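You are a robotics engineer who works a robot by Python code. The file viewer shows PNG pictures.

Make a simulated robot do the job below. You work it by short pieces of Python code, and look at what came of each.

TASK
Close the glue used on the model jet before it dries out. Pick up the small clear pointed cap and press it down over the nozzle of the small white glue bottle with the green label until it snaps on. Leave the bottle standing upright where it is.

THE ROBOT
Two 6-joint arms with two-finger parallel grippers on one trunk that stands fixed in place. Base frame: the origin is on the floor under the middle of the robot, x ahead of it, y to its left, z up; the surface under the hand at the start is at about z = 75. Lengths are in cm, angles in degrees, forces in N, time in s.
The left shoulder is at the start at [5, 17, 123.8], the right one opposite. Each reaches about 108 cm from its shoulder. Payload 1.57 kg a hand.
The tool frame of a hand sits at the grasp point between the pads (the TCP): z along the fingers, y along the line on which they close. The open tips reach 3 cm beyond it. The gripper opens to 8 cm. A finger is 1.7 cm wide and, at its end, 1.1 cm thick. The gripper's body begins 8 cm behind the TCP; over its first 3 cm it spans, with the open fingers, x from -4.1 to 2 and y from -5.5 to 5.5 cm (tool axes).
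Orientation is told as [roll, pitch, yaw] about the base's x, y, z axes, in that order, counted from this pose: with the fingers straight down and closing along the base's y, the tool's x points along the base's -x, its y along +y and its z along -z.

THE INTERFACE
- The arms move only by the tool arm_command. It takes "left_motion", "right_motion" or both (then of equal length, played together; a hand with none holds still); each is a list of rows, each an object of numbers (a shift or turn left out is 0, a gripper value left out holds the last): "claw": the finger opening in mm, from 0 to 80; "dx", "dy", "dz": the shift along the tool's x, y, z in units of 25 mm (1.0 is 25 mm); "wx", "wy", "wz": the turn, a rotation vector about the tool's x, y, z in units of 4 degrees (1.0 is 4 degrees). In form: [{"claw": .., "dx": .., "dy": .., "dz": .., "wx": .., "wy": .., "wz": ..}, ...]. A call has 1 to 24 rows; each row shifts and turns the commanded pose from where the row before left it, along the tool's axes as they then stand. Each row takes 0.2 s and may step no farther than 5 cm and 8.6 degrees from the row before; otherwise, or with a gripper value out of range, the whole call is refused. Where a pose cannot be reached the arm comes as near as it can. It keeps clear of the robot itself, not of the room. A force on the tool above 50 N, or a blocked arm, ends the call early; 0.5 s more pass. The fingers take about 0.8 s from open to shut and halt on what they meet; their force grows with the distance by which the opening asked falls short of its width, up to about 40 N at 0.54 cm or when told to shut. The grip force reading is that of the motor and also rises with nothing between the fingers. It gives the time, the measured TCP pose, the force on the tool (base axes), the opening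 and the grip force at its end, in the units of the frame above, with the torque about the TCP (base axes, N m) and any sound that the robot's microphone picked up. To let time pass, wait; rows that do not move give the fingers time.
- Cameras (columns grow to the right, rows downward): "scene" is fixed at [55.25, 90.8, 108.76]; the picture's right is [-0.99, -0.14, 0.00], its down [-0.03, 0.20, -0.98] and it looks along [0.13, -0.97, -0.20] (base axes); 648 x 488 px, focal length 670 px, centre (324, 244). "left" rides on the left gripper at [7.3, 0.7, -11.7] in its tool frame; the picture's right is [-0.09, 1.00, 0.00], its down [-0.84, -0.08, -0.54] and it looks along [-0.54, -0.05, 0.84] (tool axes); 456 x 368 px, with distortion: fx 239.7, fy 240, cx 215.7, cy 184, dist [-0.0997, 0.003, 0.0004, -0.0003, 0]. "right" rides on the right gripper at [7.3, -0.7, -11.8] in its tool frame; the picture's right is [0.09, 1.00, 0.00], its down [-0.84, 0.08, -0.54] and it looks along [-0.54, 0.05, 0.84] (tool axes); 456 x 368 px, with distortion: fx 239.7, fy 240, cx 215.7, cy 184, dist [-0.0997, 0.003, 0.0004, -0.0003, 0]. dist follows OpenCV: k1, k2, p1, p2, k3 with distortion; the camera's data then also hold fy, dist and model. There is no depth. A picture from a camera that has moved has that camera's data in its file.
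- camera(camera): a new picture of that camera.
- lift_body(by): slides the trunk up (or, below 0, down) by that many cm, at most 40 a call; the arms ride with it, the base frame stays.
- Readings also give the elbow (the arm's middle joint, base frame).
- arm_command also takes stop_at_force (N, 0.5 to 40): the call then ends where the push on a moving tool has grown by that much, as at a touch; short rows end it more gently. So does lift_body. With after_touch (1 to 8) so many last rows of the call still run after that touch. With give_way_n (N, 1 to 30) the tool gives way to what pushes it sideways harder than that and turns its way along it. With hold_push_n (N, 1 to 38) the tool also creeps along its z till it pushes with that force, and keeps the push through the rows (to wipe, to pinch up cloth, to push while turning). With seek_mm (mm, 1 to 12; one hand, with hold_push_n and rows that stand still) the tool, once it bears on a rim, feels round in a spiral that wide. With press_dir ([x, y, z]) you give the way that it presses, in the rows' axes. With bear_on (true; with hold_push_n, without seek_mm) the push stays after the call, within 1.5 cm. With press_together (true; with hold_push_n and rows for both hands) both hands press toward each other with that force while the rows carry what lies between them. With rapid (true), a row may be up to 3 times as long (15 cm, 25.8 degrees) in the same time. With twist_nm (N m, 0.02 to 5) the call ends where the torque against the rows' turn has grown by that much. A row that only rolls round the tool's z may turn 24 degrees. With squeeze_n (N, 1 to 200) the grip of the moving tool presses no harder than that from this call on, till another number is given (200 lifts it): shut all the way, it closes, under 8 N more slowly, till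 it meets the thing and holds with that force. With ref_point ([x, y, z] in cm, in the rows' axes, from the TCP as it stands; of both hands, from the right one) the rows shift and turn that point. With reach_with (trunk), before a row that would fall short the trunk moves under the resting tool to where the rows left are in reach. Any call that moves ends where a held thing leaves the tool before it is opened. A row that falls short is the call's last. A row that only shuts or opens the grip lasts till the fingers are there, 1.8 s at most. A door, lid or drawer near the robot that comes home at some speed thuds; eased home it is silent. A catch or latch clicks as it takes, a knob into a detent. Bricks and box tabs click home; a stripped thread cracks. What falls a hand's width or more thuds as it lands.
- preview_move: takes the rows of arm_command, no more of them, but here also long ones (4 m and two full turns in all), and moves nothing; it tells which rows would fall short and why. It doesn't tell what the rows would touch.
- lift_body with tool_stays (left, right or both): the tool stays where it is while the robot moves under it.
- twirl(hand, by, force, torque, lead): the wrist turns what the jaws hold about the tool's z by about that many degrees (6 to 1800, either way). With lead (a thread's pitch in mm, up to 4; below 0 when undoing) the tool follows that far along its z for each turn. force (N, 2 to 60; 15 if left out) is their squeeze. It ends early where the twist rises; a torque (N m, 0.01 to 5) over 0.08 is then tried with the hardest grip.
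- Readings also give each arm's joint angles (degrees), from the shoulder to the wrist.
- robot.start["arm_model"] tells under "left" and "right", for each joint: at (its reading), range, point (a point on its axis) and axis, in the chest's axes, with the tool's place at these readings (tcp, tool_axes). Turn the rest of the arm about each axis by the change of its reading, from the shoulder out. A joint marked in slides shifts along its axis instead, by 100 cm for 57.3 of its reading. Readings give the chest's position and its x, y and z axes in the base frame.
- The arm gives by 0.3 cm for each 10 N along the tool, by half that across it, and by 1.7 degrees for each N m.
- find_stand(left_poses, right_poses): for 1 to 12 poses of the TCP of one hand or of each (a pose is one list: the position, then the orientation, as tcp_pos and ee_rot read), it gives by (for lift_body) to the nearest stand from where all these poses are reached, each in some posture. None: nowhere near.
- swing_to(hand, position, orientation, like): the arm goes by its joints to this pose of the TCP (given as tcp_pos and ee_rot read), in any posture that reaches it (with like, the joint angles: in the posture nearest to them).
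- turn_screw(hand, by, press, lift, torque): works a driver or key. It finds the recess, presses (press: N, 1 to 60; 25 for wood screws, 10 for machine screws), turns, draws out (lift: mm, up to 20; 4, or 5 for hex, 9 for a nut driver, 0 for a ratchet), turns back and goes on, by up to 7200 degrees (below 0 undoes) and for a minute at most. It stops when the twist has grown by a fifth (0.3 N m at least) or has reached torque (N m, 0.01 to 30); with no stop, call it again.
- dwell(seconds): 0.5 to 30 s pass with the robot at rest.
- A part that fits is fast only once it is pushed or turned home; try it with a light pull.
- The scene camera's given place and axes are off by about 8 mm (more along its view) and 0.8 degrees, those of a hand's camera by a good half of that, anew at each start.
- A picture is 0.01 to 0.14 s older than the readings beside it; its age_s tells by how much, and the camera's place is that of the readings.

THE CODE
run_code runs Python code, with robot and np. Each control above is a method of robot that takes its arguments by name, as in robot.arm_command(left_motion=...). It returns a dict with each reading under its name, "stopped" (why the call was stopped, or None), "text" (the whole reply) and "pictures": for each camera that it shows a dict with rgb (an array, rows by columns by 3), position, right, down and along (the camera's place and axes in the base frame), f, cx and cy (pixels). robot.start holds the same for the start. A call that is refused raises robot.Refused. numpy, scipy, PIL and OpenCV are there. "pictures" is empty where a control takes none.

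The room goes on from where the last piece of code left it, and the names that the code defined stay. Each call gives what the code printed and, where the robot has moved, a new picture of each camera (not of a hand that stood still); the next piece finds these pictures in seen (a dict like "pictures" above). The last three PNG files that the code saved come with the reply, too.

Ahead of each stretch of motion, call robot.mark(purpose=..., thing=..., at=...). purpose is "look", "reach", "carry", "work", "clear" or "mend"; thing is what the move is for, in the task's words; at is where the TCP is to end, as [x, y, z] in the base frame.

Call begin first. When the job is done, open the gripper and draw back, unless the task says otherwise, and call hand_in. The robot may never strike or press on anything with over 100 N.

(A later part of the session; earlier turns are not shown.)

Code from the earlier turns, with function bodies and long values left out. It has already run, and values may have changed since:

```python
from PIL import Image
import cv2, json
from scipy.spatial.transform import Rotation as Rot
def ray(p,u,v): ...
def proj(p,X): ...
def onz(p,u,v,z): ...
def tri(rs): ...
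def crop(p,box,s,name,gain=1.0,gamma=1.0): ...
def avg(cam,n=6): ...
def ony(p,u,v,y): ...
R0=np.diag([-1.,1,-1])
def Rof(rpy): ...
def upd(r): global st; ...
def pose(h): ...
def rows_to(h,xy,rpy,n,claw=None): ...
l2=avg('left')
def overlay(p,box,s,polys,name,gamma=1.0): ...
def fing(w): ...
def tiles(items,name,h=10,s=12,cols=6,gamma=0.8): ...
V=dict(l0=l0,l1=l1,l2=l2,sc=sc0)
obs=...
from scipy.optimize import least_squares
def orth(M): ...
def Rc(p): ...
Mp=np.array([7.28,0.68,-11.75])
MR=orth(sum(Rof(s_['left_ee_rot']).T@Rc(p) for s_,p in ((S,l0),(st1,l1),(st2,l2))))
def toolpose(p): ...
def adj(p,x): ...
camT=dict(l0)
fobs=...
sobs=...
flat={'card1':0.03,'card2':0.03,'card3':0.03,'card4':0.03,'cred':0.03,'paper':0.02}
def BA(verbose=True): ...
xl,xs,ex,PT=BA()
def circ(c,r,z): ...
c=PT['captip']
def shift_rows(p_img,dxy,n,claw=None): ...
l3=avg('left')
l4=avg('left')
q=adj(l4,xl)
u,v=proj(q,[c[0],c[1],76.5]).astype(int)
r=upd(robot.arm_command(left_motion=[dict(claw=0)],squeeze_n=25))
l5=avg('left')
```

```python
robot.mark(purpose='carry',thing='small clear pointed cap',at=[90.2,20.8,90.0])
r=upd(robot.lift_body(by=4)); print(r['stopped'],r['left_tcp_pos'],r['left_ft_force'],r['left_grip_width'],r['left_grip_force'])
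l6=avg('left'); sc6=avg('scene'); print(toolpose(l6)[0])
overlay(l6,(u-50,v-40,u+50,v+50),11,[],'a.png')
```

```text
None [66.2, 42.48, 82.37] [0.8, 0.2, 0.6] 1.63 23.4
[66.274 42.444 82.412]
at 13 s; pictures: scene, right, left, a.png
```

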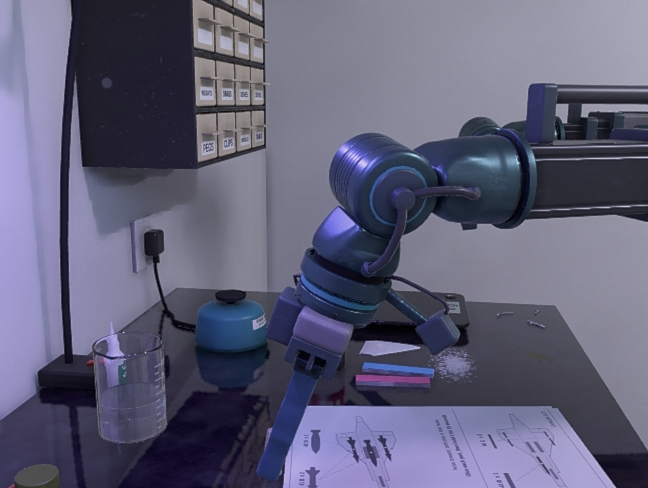

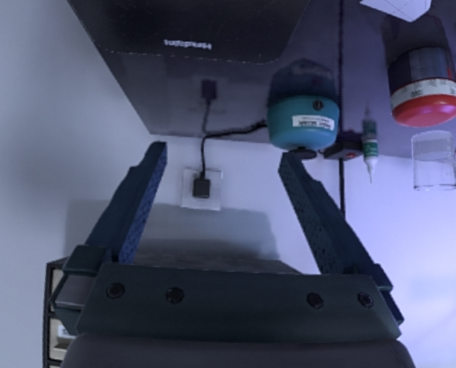

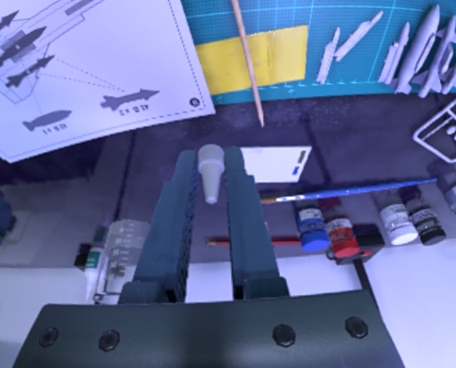

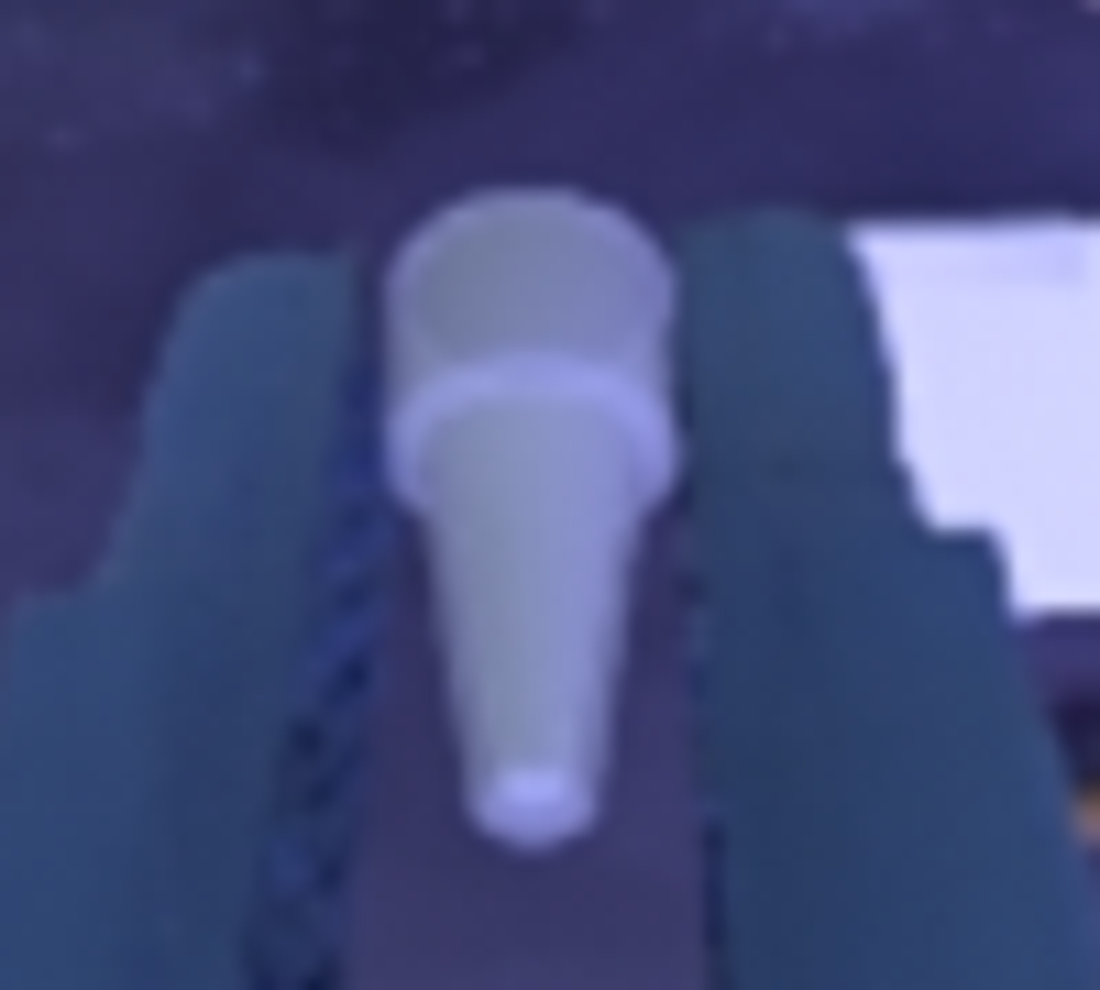

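```python
r=upd(robot.lift_body(by=7.6)); print(r['stopped'],r['left_tcp_pos'])
l7=avg('left'); sc7=avg('scene'); q7,_=toolpose(l7); print(q7)
L=shift_rows(l7,np.array([90.15,20.8])-q7[:2],14)
pv=robot.preview_move(left_motion=L)['text']; print(pv); assert 'every row' in pv
r=upd(robot.arm_command(left_motion=L)); print(r['text'])
l8=avg('left',8); sc8=avg('scene',8); r8=avg('right'); print(toolpose(l8)[0])
overlay(l8,(160,70,260,215),8,[],'a.png')
overlay(sc8,(80,255,150,365),11,[],'b.png')
overlay(sc7,(240,330,310,410),12,[],'c.png',0.7)
```

```text
None [66.29, 42.48, 89.92]
[66.409 42.292 89.795]
every row is in reach
time: 18.5
left_tcp_pos: [90.07, 21.22, 89.83]
left_ee_rot: [-0.1, -20.2, -0.3]
left_ft_force: [0.1, -0.5, 0.0]
left_torque: [0.0, 0.01, 0.0]
left_grip_width: 1.55
left_grip_force: 25.2
left_joint angles: [3.1, 0.0, 10.3, 11.1, 1.4, -69.8, -3.7]
left_elbow: [72.55, 20.67, 110.65]
right_tcp_pos: [64.05, -9.36, 96.58]
right_ee_rot: [0.3, -50.0, -0.1]
right_ft_force: [-0.5, -0.7, -0.5]
right_torque: [0.01, 0.0, -0.02]
right_grip_width: 8.01
right_grip_force: 0.0
right_joint angles: [-10.2, 0.0, 0.8, 0.8, -11.7, -40.9, 15.6]
right_elbow: [37.06, -11.23, 110.54]
left joints allow a turn about the tool's z of: [170.0, -170.0]
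trunk travel left (down, up): [-61.2, 35.8]
chest position: [0.22, 0.05, 110.72]
chest axes: [[1.0, 0.0, -0.0014], [0.0, 1.0, -0.0002], [0.0014, 0.0002, 1.0]]
[90.049 21.046 89.882]
at 18 s; pictures: scene, right, left, a.png, b.png, c.png
```

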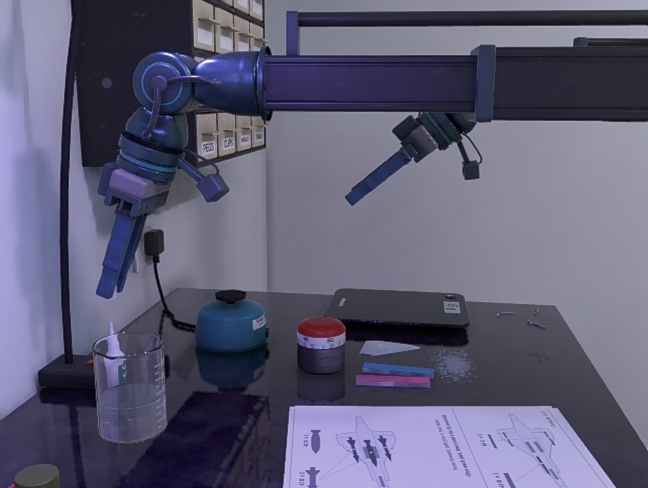

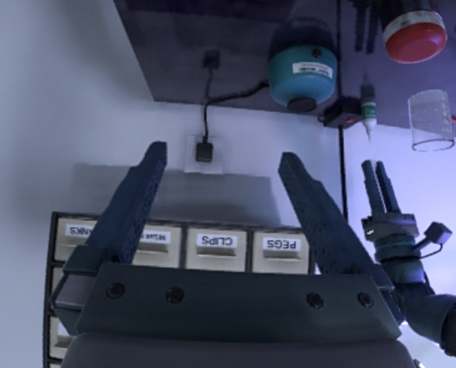

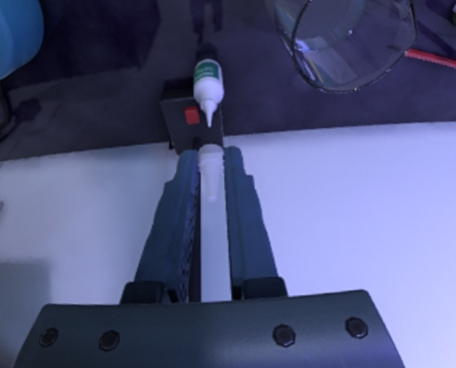

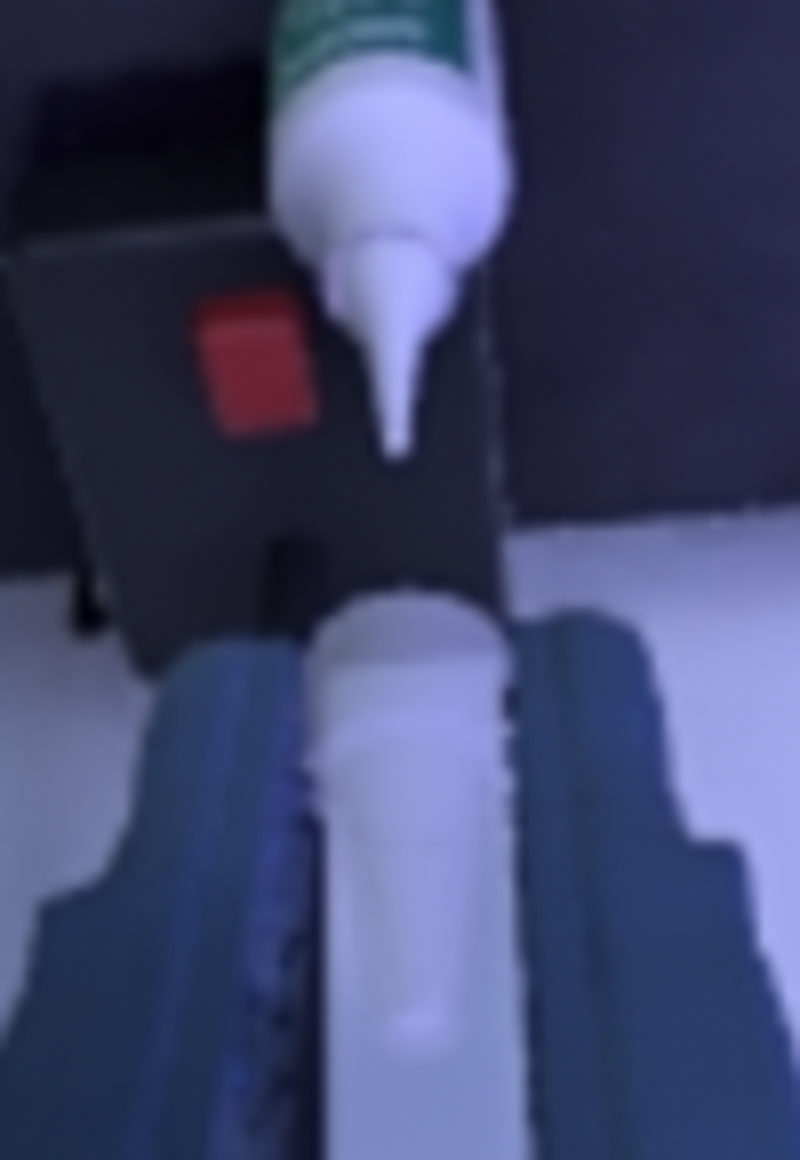

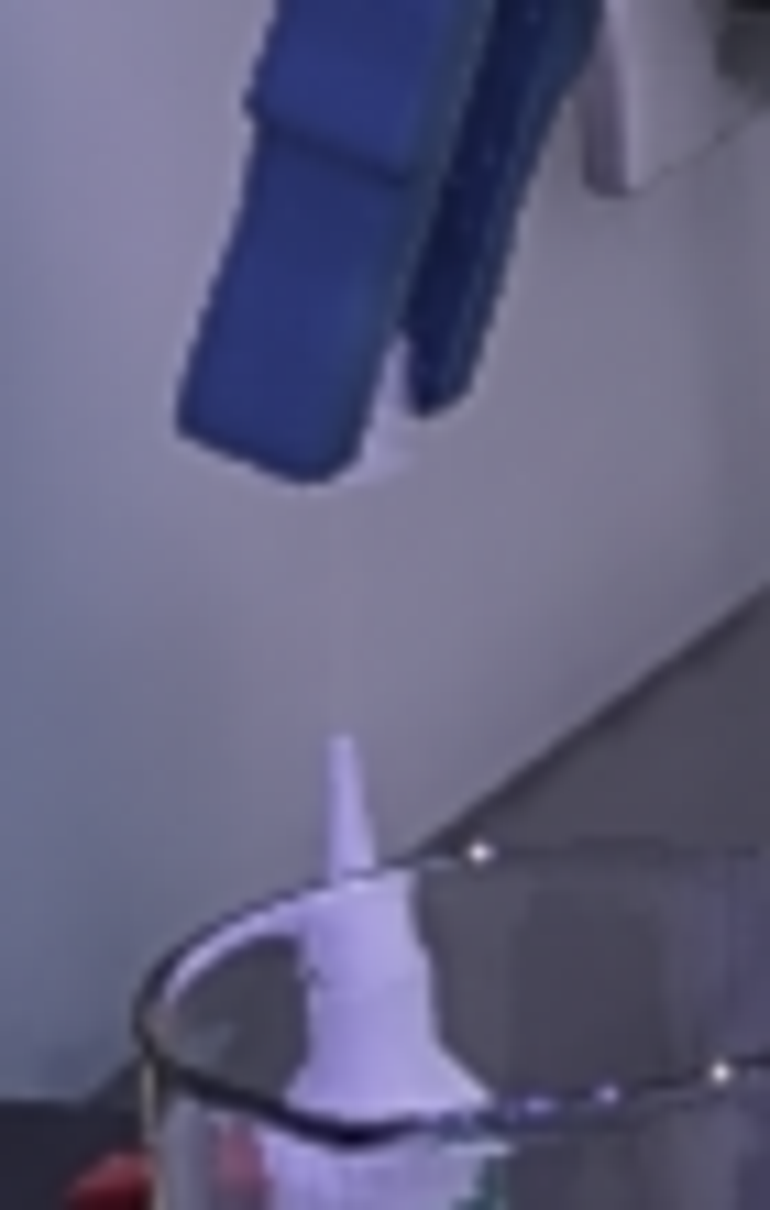

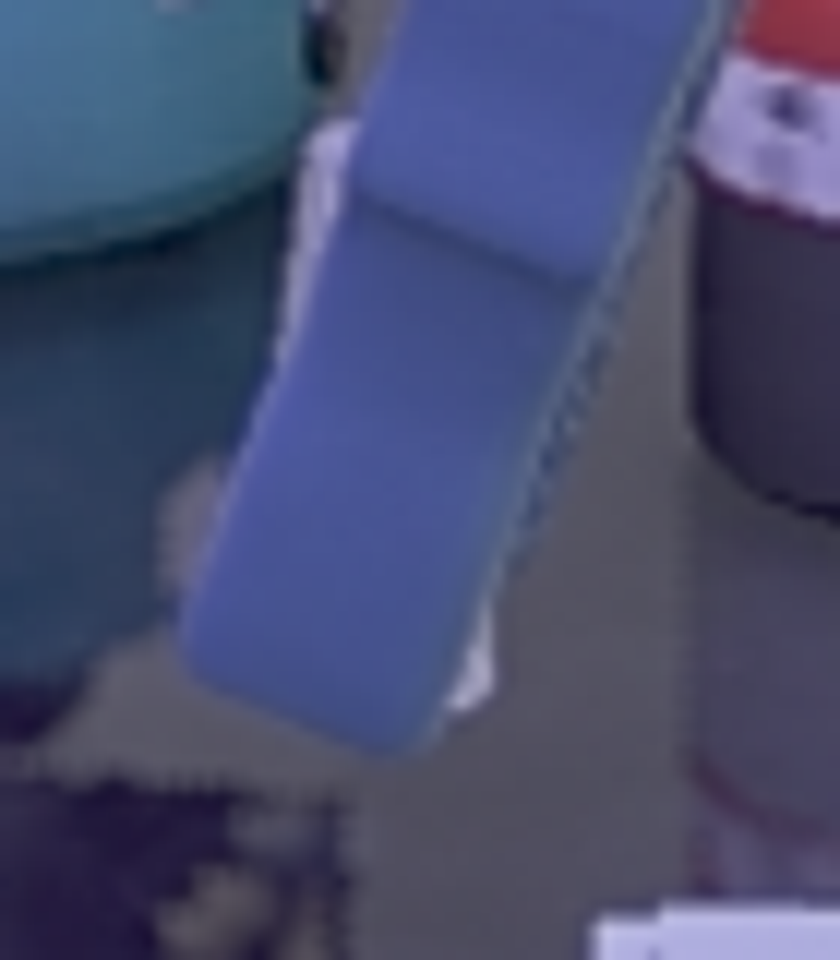

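```python
print(u,v)
def sbs(ps,box,s,name,gamma=1):
    ims=[np.array(Image.fromarray(((np.clip(p['rgb']/255,0,1)**gamma)*255).astype(np.uint8)).crop(box).resize(((box[2]-box[0])*s,(box[3]-box[1])*s),Image.BICUBIC)) for p in ps]
    Image.fromarray(np.hstack(ims)).save(name)
sbs([l4,l6,l7,l8],(191,138,231,210),12,'a.png')
overlay(l8,(185,52,235,135),14,[],'b.png')
for i in range(3):
    rr=robot.camera(camera='left'); print(toolpose(rr['pictures']['left'])[0], rr.get('left_grip_width'))
```

```text
213 167
[90.049 21.046 89.882] None
[90.049 21.046 89.882] None
[90.049 21.046 89.882] None
at 18 s; pictures: a.png, b.png
```

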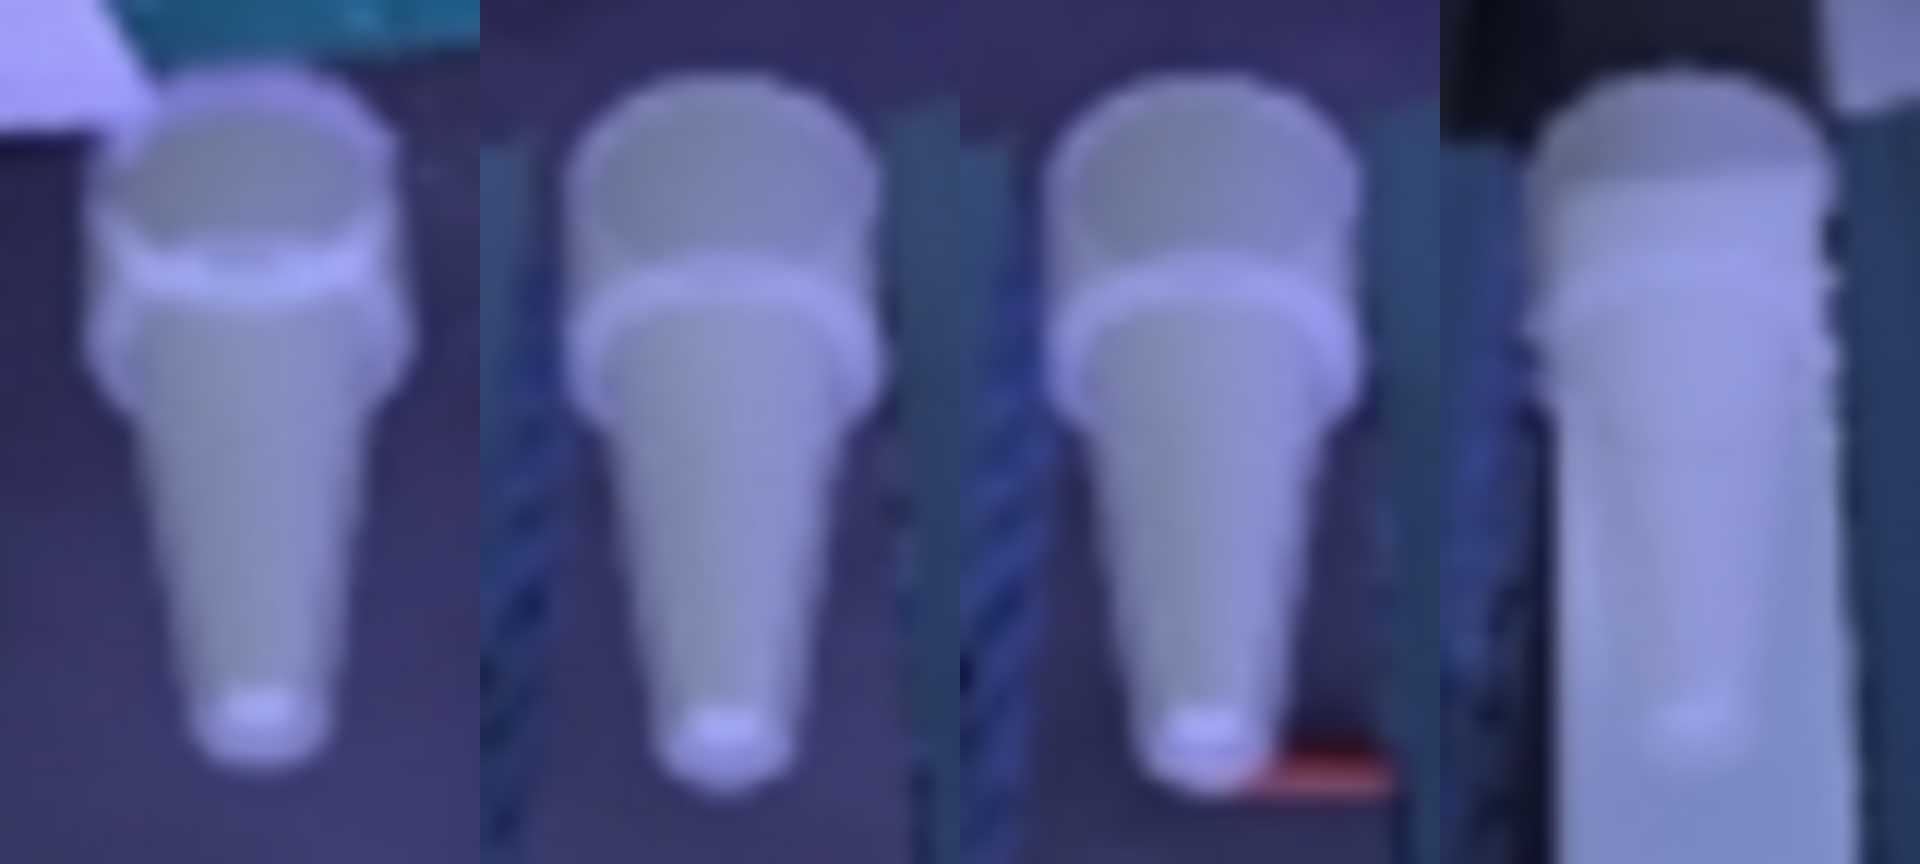

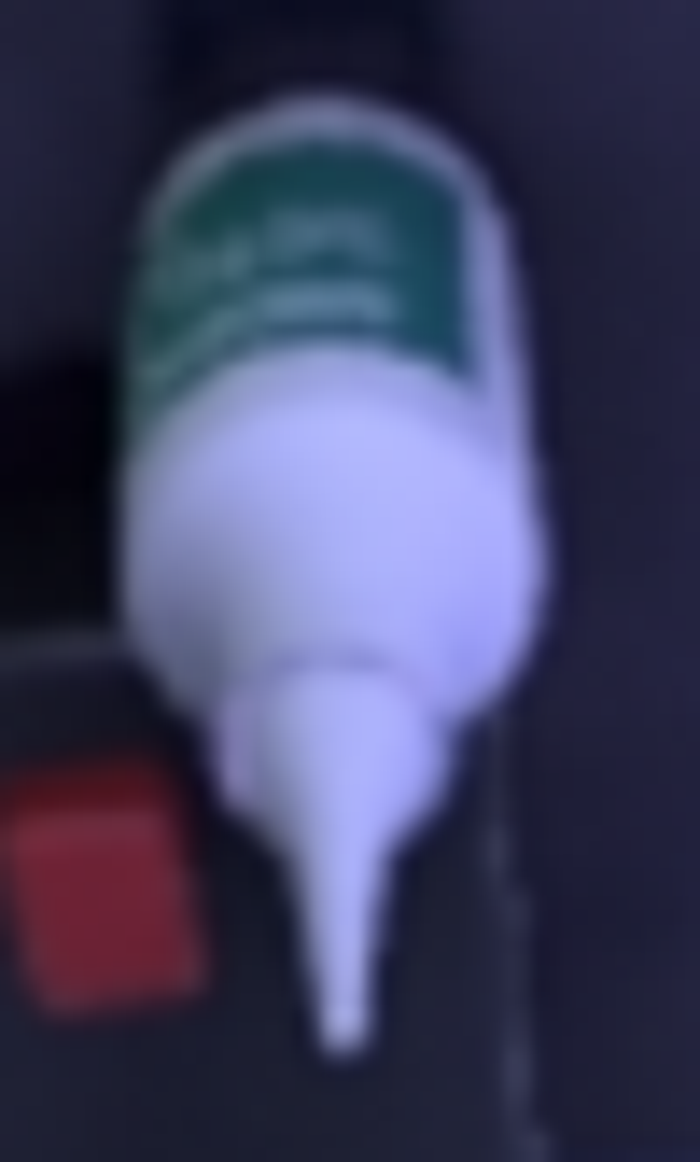

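```python
u3,v3=proj(adj(l3,xl),[c[0],c[1],76.5]).astype(int)
V.update(l3=l3,l4=l4,l6=l6,l7=l7,l8=l8)
obs['captip'].update(l3=(u3-45+548/12-.5,v3-35+690/12-.5),l4=(212.2,198.1))
obs['noz']['l8']=(209.07,126.1)
obs['sw']['l8']=(191.4,115.2)
obs['cred'].update(l3=(u3-45+850/12-.5,176),l4=(163+876/11-.5,127+920/11-.5))
obs['pick']=dict(l2=(273.7,75.5),l3=(262,127.5),l4=(271,165.5),l6=(262,126.5))
obs['card2'].update(l3=(310.5,146.7),l4=(324.5,181.3),l6=(310.7,146))
obs['card3'].update(l3=(296.7,181.5),l4=(306.5,214.7),l6=(297,181))
obs['card4'].update(l3=(230.3,183),l4=(233,217))
for k in ('card2','card3'): obs[k]['l7']=tuple(proj(adj(l7,xl),PT[k]))
tiles([(k+' '+cc,V[cc],uv) for k,o in obs.items() for cc,uv in o.items() if cc in('l3','l4','l6','l7','l8') or k=='pick'],'a.png',h=10,s=10,cols=7)
```

```text
at 18 s; pictures: a.png
```

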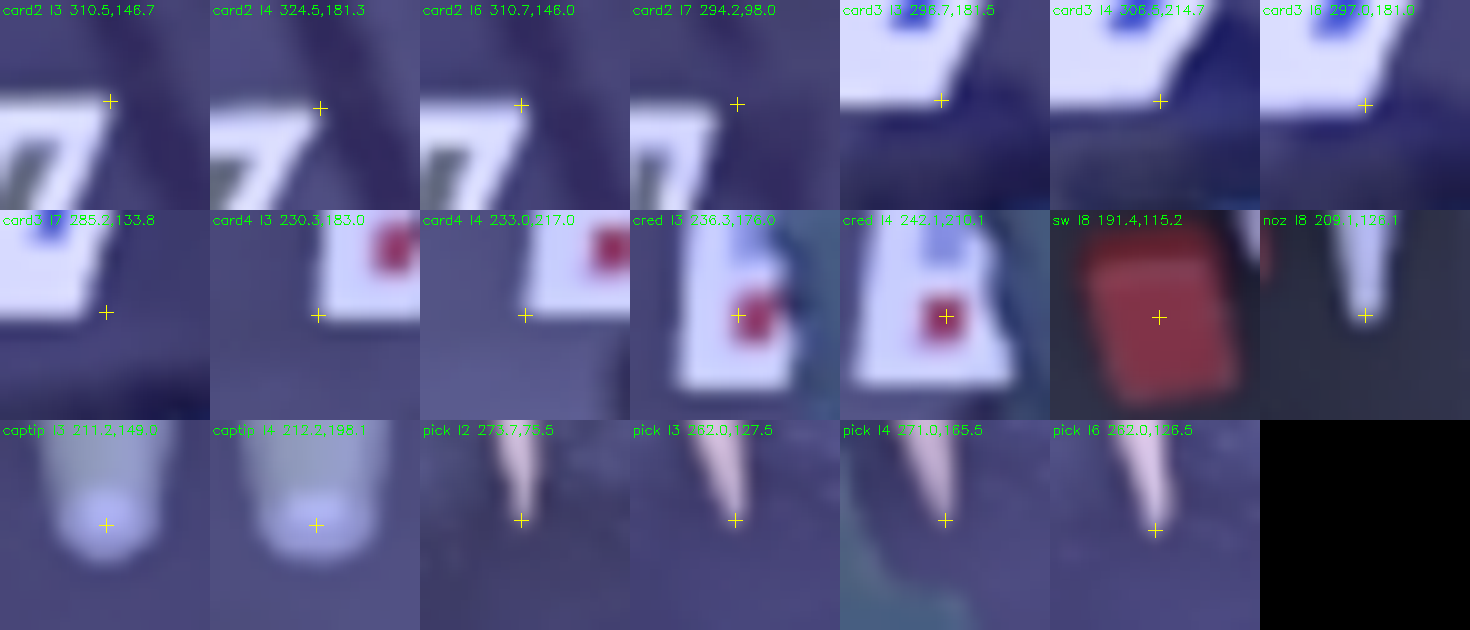

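```python
obs['card2'].update(l3=(311.3,146.5),l4=(325,181.3),l6=(311.6,145.9),l7=(292.4,97.9))
obs['card3'].update(l3=(296.8,182),l4=(306.5,215.2),l6=(297,182),l7=(282.9,134.4))
obs['card4'].update(l3=(230.2,183.5))
obs['cred']['l3']=(237.8,176.2); obs['pick']['l6']=(262.2,126.8)
def E(o,s,**k): return {a:(o[0] if a[0]=='u' else o[1])+b/s-.5 for a,b in k.items()}
sil=[('stand','base','l4','l4',E((191,138),12,vmin=62,umin=85,umax=402)),('stand','tip','l4','l4',E((191,138),12,vmax=773,umin=190,umax=330)),
('stand','base','l3','l3',E((u3-45,v3-35),12,vmin=174,umin=402,umax=670)),('stand','tip','l3','l3',E((u3-45,v3-35),12,vmax=738,umin=487,umax=610)),
('stand','base','l2','l2',E((215,48),20,vmin=208,umin=255,umax=590)),('stand','tip','l2','l2',E((215,48),20,vmax=808,umin=418,umax=565)),
('stand','tip','sc','l0',E((240,448),14,vmin=368,umin=400,umax=520)),
('held','base','l6','l6',E((191,138),12,vmin=72,umin=85,umax=402)),('held','tip','l6','l6',E((191,138),12,vmax=797,umin=173,umax=317)),
('held','tip','sc','l7',E((240,330),12,umin=303,vmin=118)),('held','base','sc','l7',E((240,330),12,umax=495)),
('held','base','sc','l8',E((80,255),11,umax=418,vmax=487)),
('bottle','base','l8','l8',E((185,52),14,vmin=92,umin=138,umax=514))]
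sobs2=sobs+[('l7',(-.85,1.93,0),(254.3,385.2)),('l7',(.85,1.93,0),(273.3,393.5)),('l8',(-.85,1.93,0),(95.1,293.8)),('l8',(.85,1.93,0),(108.6,299))]
tt=np.linspace(0,2*np.pi,72,endpoint=False)
def circ3(C,a,r):
    e1=np.cross(a,[0,1,0]);e1/=np.linalg.norm(e1);e2=np.cross(a,e1)
    return C+r*(np.outer(np.cos(tt),e1)+np.outer(np.sin(tt),e2))
Rn=Rof([0,-20,0])
def BA2():
    names=list(obs); LV=[k for k in V if k!='sc']; n=len(LV)
    X0=[PT[k] if k in PT else tri([ray(V[c_],*uv) for c_,uv in obs[k].items()])[0] for k in names]
    def unpack(x):
        xl,xs,(zt,a,gap,tz),(r1,r3,rb),hb,ht=x[:6],x[6:12],x[12:16],x[16:19],x[19:22],x[22:24]
        dv=x[24:24+6*n].reshape(n,6); Pn=dict(zip(names,x[24+6*n:].reshape(-1,3)))
        T={};C={'sc':adj(V['sc'],xs)}
        for k,d in zip(LV,dv):
            p,R=TP[k]; p=p+d[:3]; R=R@Rot.from_rotvec(np.radians(d[3:])).as_matrix(); T[k]=(p,R)
            q=dict(V[k]); M=R@MR; q.update(position=p+R@Mp,right=M[:,0],down=M[:,1],along=M[:,2]); C[k]=adj(q,xl)
        ha=Rn.T@np.r_[np.radians(ht),1]; ha/=np.linalg.norm(ha)
        return dict(xl=xl,xs=xs,zt=zt,a=a,gap=gap,tz=tz,r1=r1,r3=r3,rb=rb,hb=hb,ha=ha,dv=dv,P=Pn,T=T,C=C)
    TP={k:toolpose(V[k]) for k in LV}
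    def res(x,det=False):
        m=unpack(x);C=m['C'];T=m['T'];tz=m['tz'];r=[];D={}
        for k,X in m['P'].items():
            for c_,uv in obs[k].items():
                e=proj(C[c_],X)-uv; r+=list(e/0.4); D[k+' '+c_]=e
            if k in flat: r.append((X[2]-tz-flat[k])/0.04)
        ct=adj(camT,m['xl'])
        for sx,y,uv in fobs:
            e=proj(ct,[sx*m['a'],y+np.sign(y)*m['gap'],m['zt']])-uv; r+=list(e/0.6); D[f'f{sx},{y}']=e
        for c_,q,uv in sobs2:
            p,R=T[c_]; e=proj(C['sc'],p+R@(np.array(q)+[0,0,m['zt']]))-uv; r+=list(e/0.8); D[f's{c_}{q}']=e
        H=m['P']['captip'][2]-tz; ez=np.array([0,0,1.])
        for what,part,cam,view,ee in sil:
            if what=='stand': B=np.r_[m['P']['captip'][:2],tz];a=ez
            elif what=='held': p,R=T[view];B=p+R@m['hb'];a=R@m['ha']
            else: B=np.r_[m['P']['noz'][:2],tz];a=ez
            uv=proj(C[cam],circ3(B+a*H*(part=='tip'),a,m['rb'] if what=='bottle' else m['r3'] if part=='tip' else m['r1']))
            val=dict(umin=uv[:,0].min(),umax=uv[:,0].max(),vmin=uv[:,1].min(),vmax=uv[:,1].max())
            e=np.array([val[k]-b for k,b in ee.items()]); r+=list(e/0.35); D[f'{what} {part} {cam} {view}']=e
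        r+=list(m['xl'][:3]/0.35)+list(m['xl'][3:]/0.4)+list(m['xs'][:3]/0.7)+list(m['xs'][3:]/0.6)+[(m['zt']-2.95)/0.15,(m['a']-0.8)/0.05,m['gap']/0.05,(tz-75)/0.4,m['hb'][1]/0.06]
        r+=list((m['dv'][:,:3]/0.08).ravel())+list((m['dv'][:,3:]/0.1).ravel())
        return D if det else np.array(r)
    x0=np.r_[xl,xs,ex,.87,.33,1.3,0.1,0,3.4,0,0,np.zeros(6*n),np.ravel(X0)]
    s=least_squares(res,x0,loss='soft_l1',max_nfev=25)
    print(s.cost,{k:np.round(e,1).tolist() for k,e in res(s.x,True).items() if np.abs(e).max()>0.6})
    return unpack(s.x)
m=BA2()
for k in ('xl','xs','zt','tz','r1','r3','rb','hb','ha','dv'): print(k,m[k])
p,R=m['T']['l8']; print('tcp',p,Rot.from_matrix(R@R0).as_euler('xyz',degrees=True))
print('cap base',p+R@m['hb'],'tilt',np.degrees(R@m['ha'])[:2],'noz',m['P']['noz'],'captip',m['P']['captip'])
```

```text
30.429804823038697 {'card1 l0': [0.8, 0.1], 'f-1,1.8': [0.8, 0.1], 'sl0(0, 5.1, 0)': [-1.1, -0.3], 'sl1(0, 5.1, 0)': [-0.8, -0.5], 'sl7(-0.85, 1.93, 0)': [-0.8, -0.0], 'sl7(0.85, 1.93, 0)': [0.7, 0.1], 'sl8(0.85, 1.93, 0)': [-0.2, 0.9]}
xl [ 0.355 -0.07   0.709  0.333 -0.176  0.139]
xs [-0.808 -0.071 -0.134 -0.669 -0.347 -0.292]
zt 2.8836082630547324
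tz 75.0475232465391
r1 0.8654989194107859
r3 0.3419059945310015
rb 1.320023112178134
hb [ 0.202 -0.003  3.348]
ha [-0.351 -0.02  -0.936]
dv [[-0.02   0.046 -0.043 -0.031  0.016  0.091]
 [ 0.033  0.011  0.007  0.039 -0.029 -0.016]
 [-0.005 -0.092  0.09   0.044 -0.012 -0.047]
 [-0.027 -0.022  0.02  -0.026 -0.017 -0.012]
 [ 0.044  0.033 -0.064  0.037  0.056  0.008]
 [ 0.009 -0.018 -0.026  0.009  0.014 -0.014]
 [-0.037  0.095  0.104 -0.053 -0.014 -0.   ]
 [-0.002 -0.056 -0.046  0.002  0.008 -0.003]]
tcp [90.047 20.991 89.836] [ -0.087 -20.271  -0.136]
cap base [91.018 20.98  86.625] tilt [ 0.294 -1.056] noz [91.211 20.865 83.54 ] captip [67.211 42.45  78.74 ]
at 18 s; pictures: none, as the robot has not moved
```

```python
def corr_rows(R,dbase,rot_deg,n=2):
    Q=Rot.from_rotvec(np.radians(rot_deg)).as_matrix()
    dp=np.array([dbase[0],dbase[1],0.])+R@m['hb']-Q@R@m['hb']
    dp[2]=22*((Q@R)[2,2]-R[2,2])
    d=R.T@dp/2.5/n; w=R.T@np.array(rot_deg)/4/n
    return [dict(dx=float(d[0]),dy=float(d[1]),dz=float(d[2]),wx=float(w[0]),wy=float(w[1]),wz=float(w[2]))]*n
robot.mark(purpose='carry',thing='small clear pointed cap',at=[90.24,20.93,86.9])
r=upd(robot.arm_command(left_motion=corr_rows(R,(0.18,-0.11),[-0.9,-0.2,0]))); print(r['stopped'],r['left_tcp_pos'],r['left_ee_rot'])
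r=upd(robot.lift_body(by=-2.9)); print(r['stopped'],r['left_tcp_pos'],r['left_ee_rot'],r['left_ft_force'],r['left_grip_width'],r['left_grip_force'])
l9=avg('left',8); sc9=avg('scene',8); print(toolpose(l9)[0])
overlay(l9,(170,75,250,215),8,[],'a.png')
overlay(sc9,(80,275,150,365),11,[],'b.png')
```

```text
None [90.26, 21.11, 89.95] [-1.0, -20.4, 0.0]
None [90.23, 21.18, 87.06] [-1.0, -20.4, 0.0] [-0.2, -0.5, -0.7] 1.55 25.5
[90.097 21.1   86.98 ]
at 20 s; pictures: scene, right, left, a.png, b.png
```

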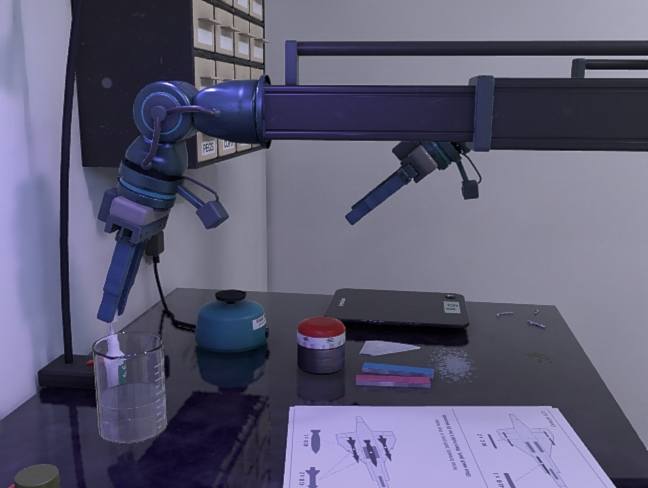

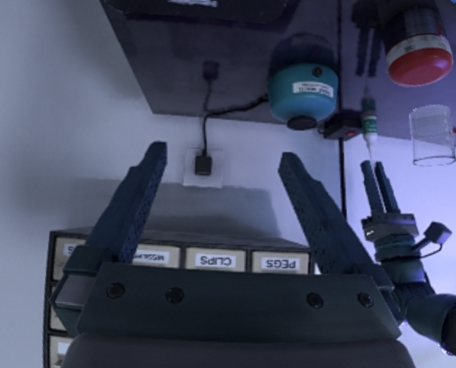

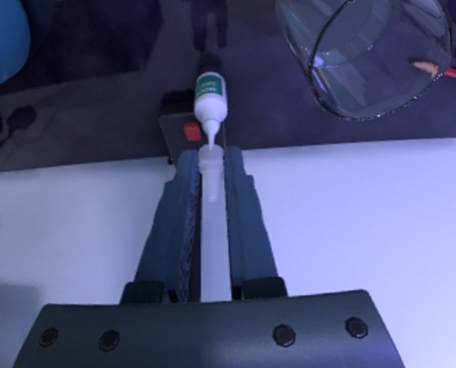

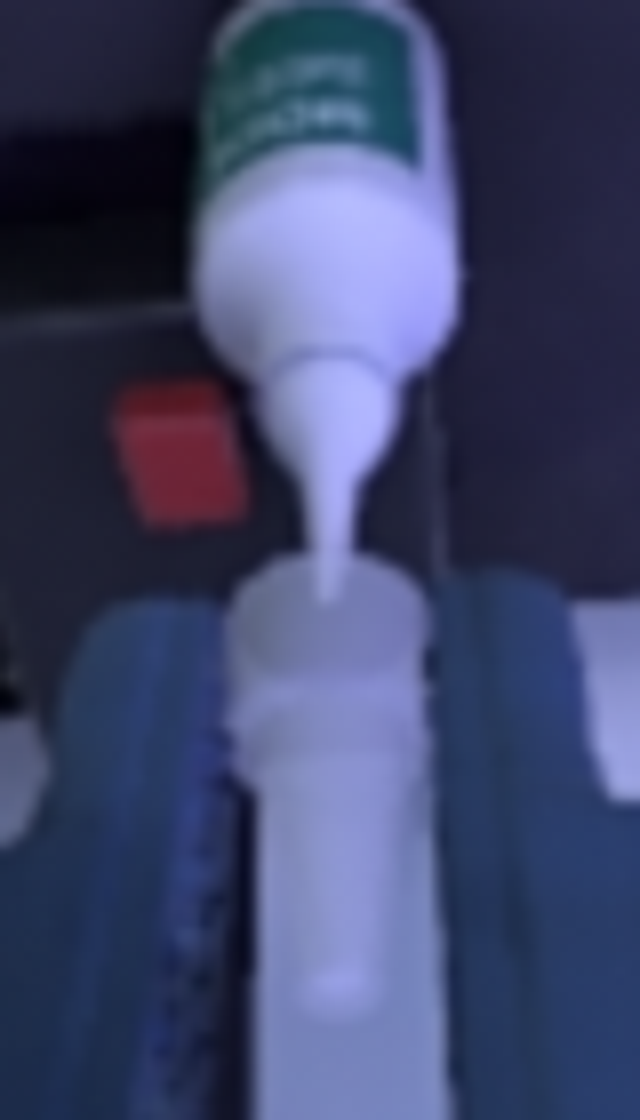

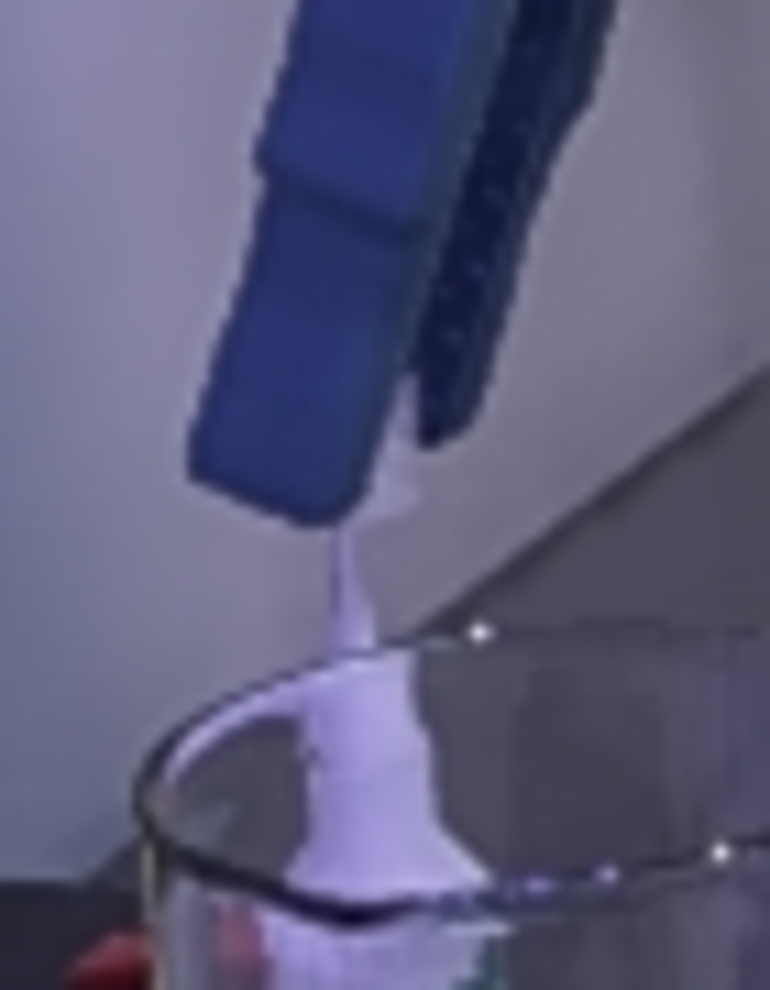

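```python
robot.mark(purpose='work',thing='small clear pointed cap onto the glue bottle nozzle',at=[90.2,21.0,83.8])
def rep(r):
    print([l for l in r['text'].split('\n') if not l.startswith(('right','chest','trunk','left_elbow','left joints'))])
r=upd(robot.lift_body(by=-2.3,stop_at_force=2.5)); rep(r)
l10=avg('left',8); sc10=avg('scene',8); print(toolpose(l10)[0])
overlay(l10,(170,75,250,215),8,[],'a.png')
overlay(sc10,(80,300,150,390),11,[],'b.png')
```

```text
['time: 22.3', 'left_tcp_pos: [90.26, 21.01, 84.74]', 'left_ee_rot: [-1.0, -20.4, 0.0]', 'left_ft_force: [0.6, 0.0, -0.7]', 'left_torque: [-0.03, -0.02, -0.03]', 'left_grip_width: 1.55', 'left_grip_force: 24.9', 'left_joint angles: [3.3, 0.0, 10.3, 11.2, 2.2, -69.7, -3.8]']
[90.131 20.914 84.752]
at 22 s; pictures: scene, right, left, a.png, b.png
```

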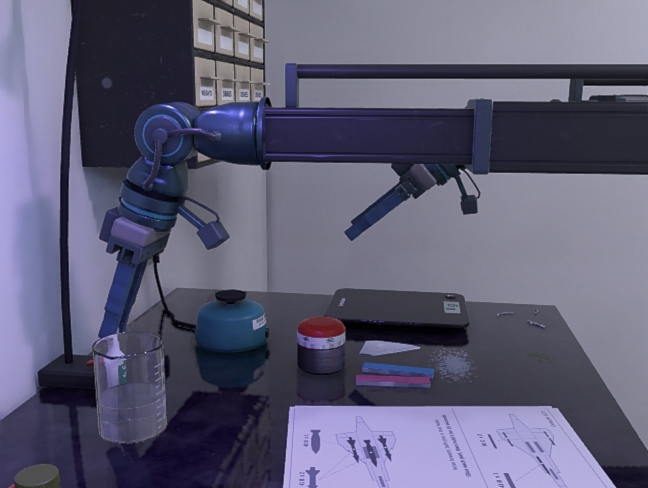

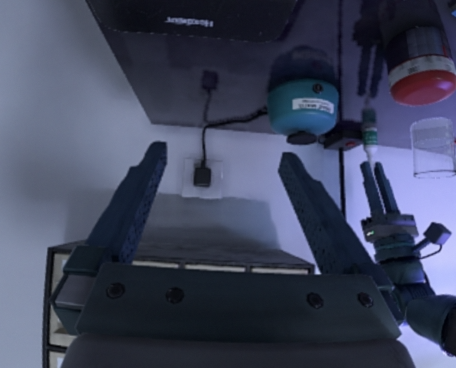

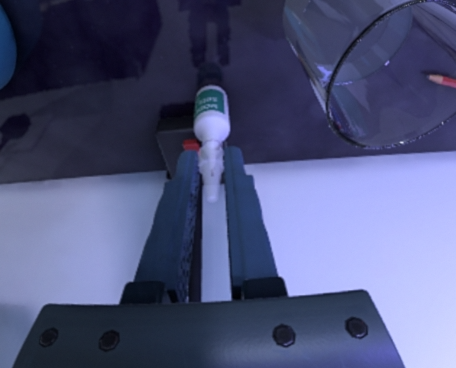

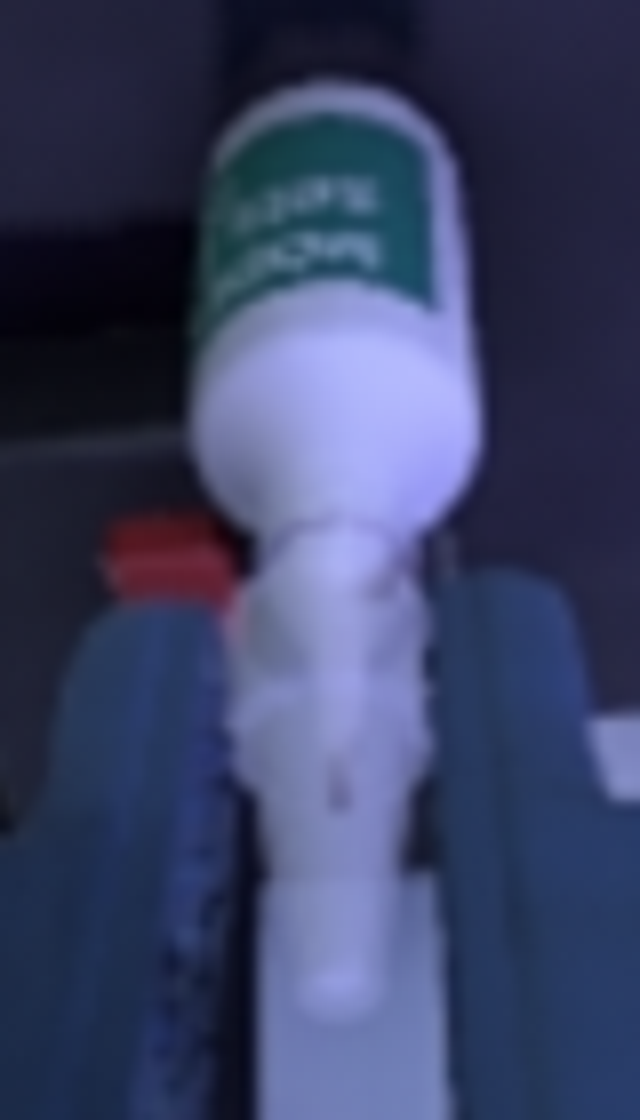

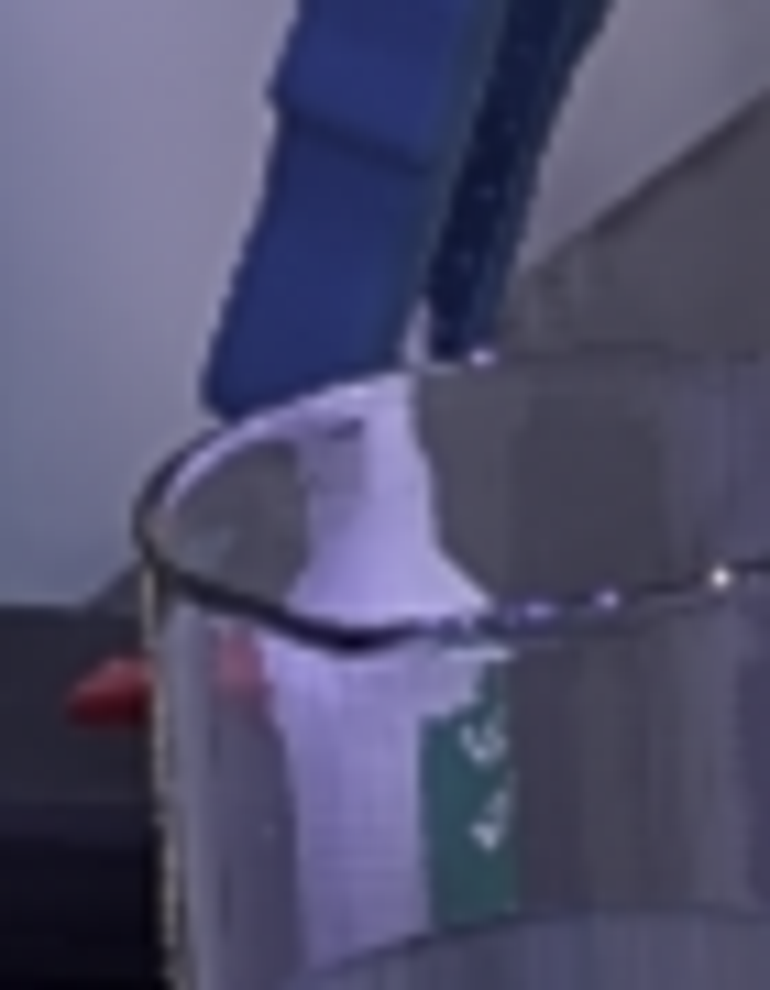

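```python
r=upd(robot.lift_body(by=-1.5,stop_at_force=6)); rep(r)
l11=avg('left',8); sc11=avg('scene',8); print(toolpose(l11)[0], r['trunk travel left (down, up)'])
overlay(l11,(170,75,250,215),8,[],'a.png')
overlay(sc11,(80,300,150,390),11,[],'b.png')
```

```text
['time: 23.5', 'left_tcp_pos: [90.34, 21.05, 84.18]', 'left_ee_rot: [-1.0, -20.4, 0.0]', 'left_ft_force: [0.3, -0.9, 0.4]', 'left_torque: [-0.03, 0.02, -0.02]', 'left_grip_width: 1.55', 'left_grip_force: 25.5', 'left_joint angles: [3.3, 0.0, 10.4, 11.2, 2.2, -69.7, -3.9]', 'stopped: the force on the tool changed by as much as was asked; the commanded pose is now the measured one']
[90.337 21.031 84.098] [-55.4, 41.6]
at 24 s; pictures: scene, right, left, a.png, b.png
```

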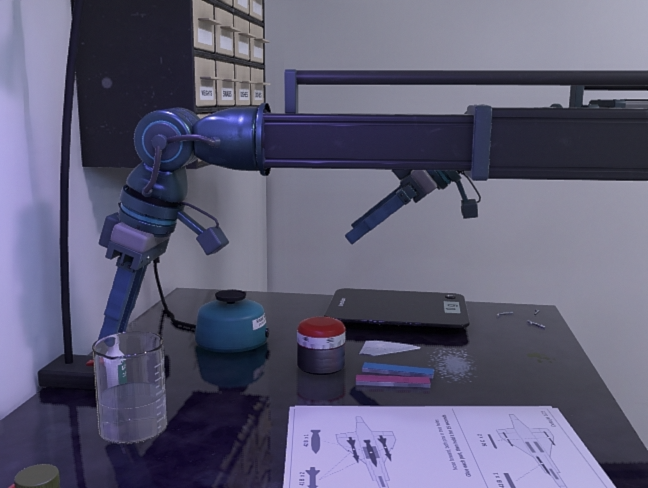

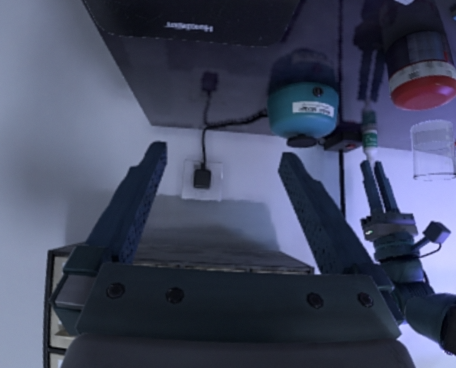

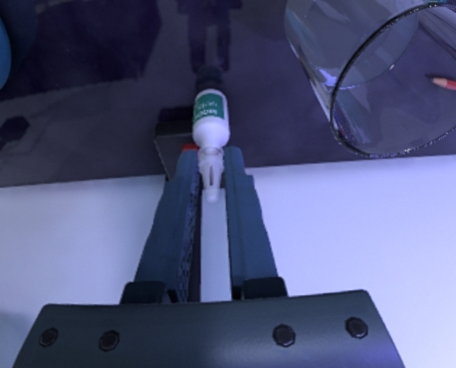

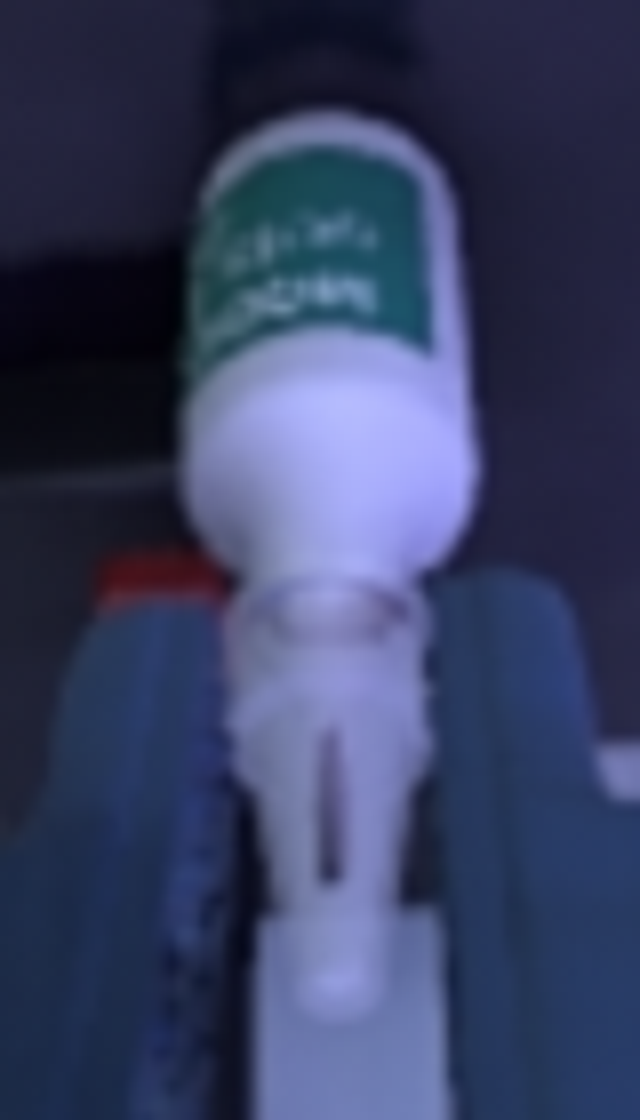

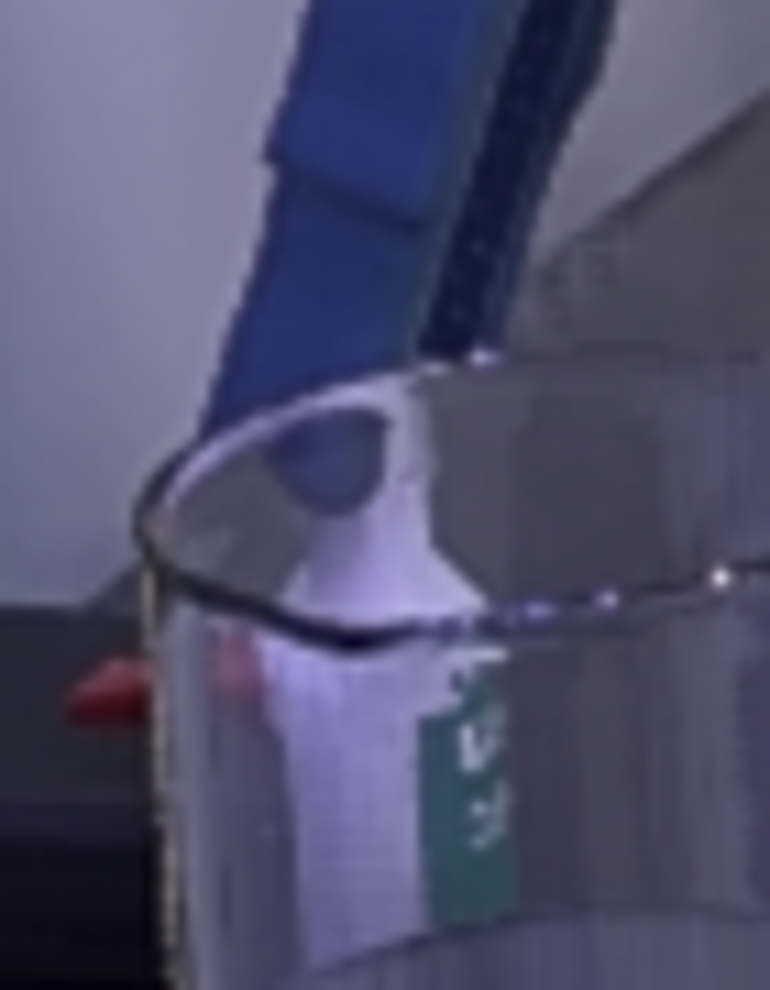

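```python
sbs([sc8,sc10,sc11],(98,335,135,395),16,'a.png')
def ecc(a,b,box):
    A=a['rgb'].mean(2)[box[1]:box[3],box[0]:box[2]].astype(np.float32);B=b['rgb'].mean(2)[box[1]:box[3],box[0]:box[2]].astype(np.float32)
    W=np.eye(2,3,dtype=np.float32)
    cc,W=cv2.findTransformECC(A,B,W,cv2.MOTION_TRANSLATION,(3,200,1e-6),None,3); return W[:,2],cc
print('hand',ecc(sc10,sc11,(100,215,150,320)))
print('shoulder',ecc(sc10,sc11,(116,348,128,355)))
print('body',ecc(sc10,sc11,(102,366,130,384)))
```

```text
hand (array([-0.571,  5.476], dtype=float32), 0.9777028996762156)
shoulder (array([-0.511, -0.409], dtype=float32), 0.9803529563064212)
body (array([-0.198,  0.39 ], dtype=float32), 0.9425312803656264)
at 24 s; pictures: a.png
```

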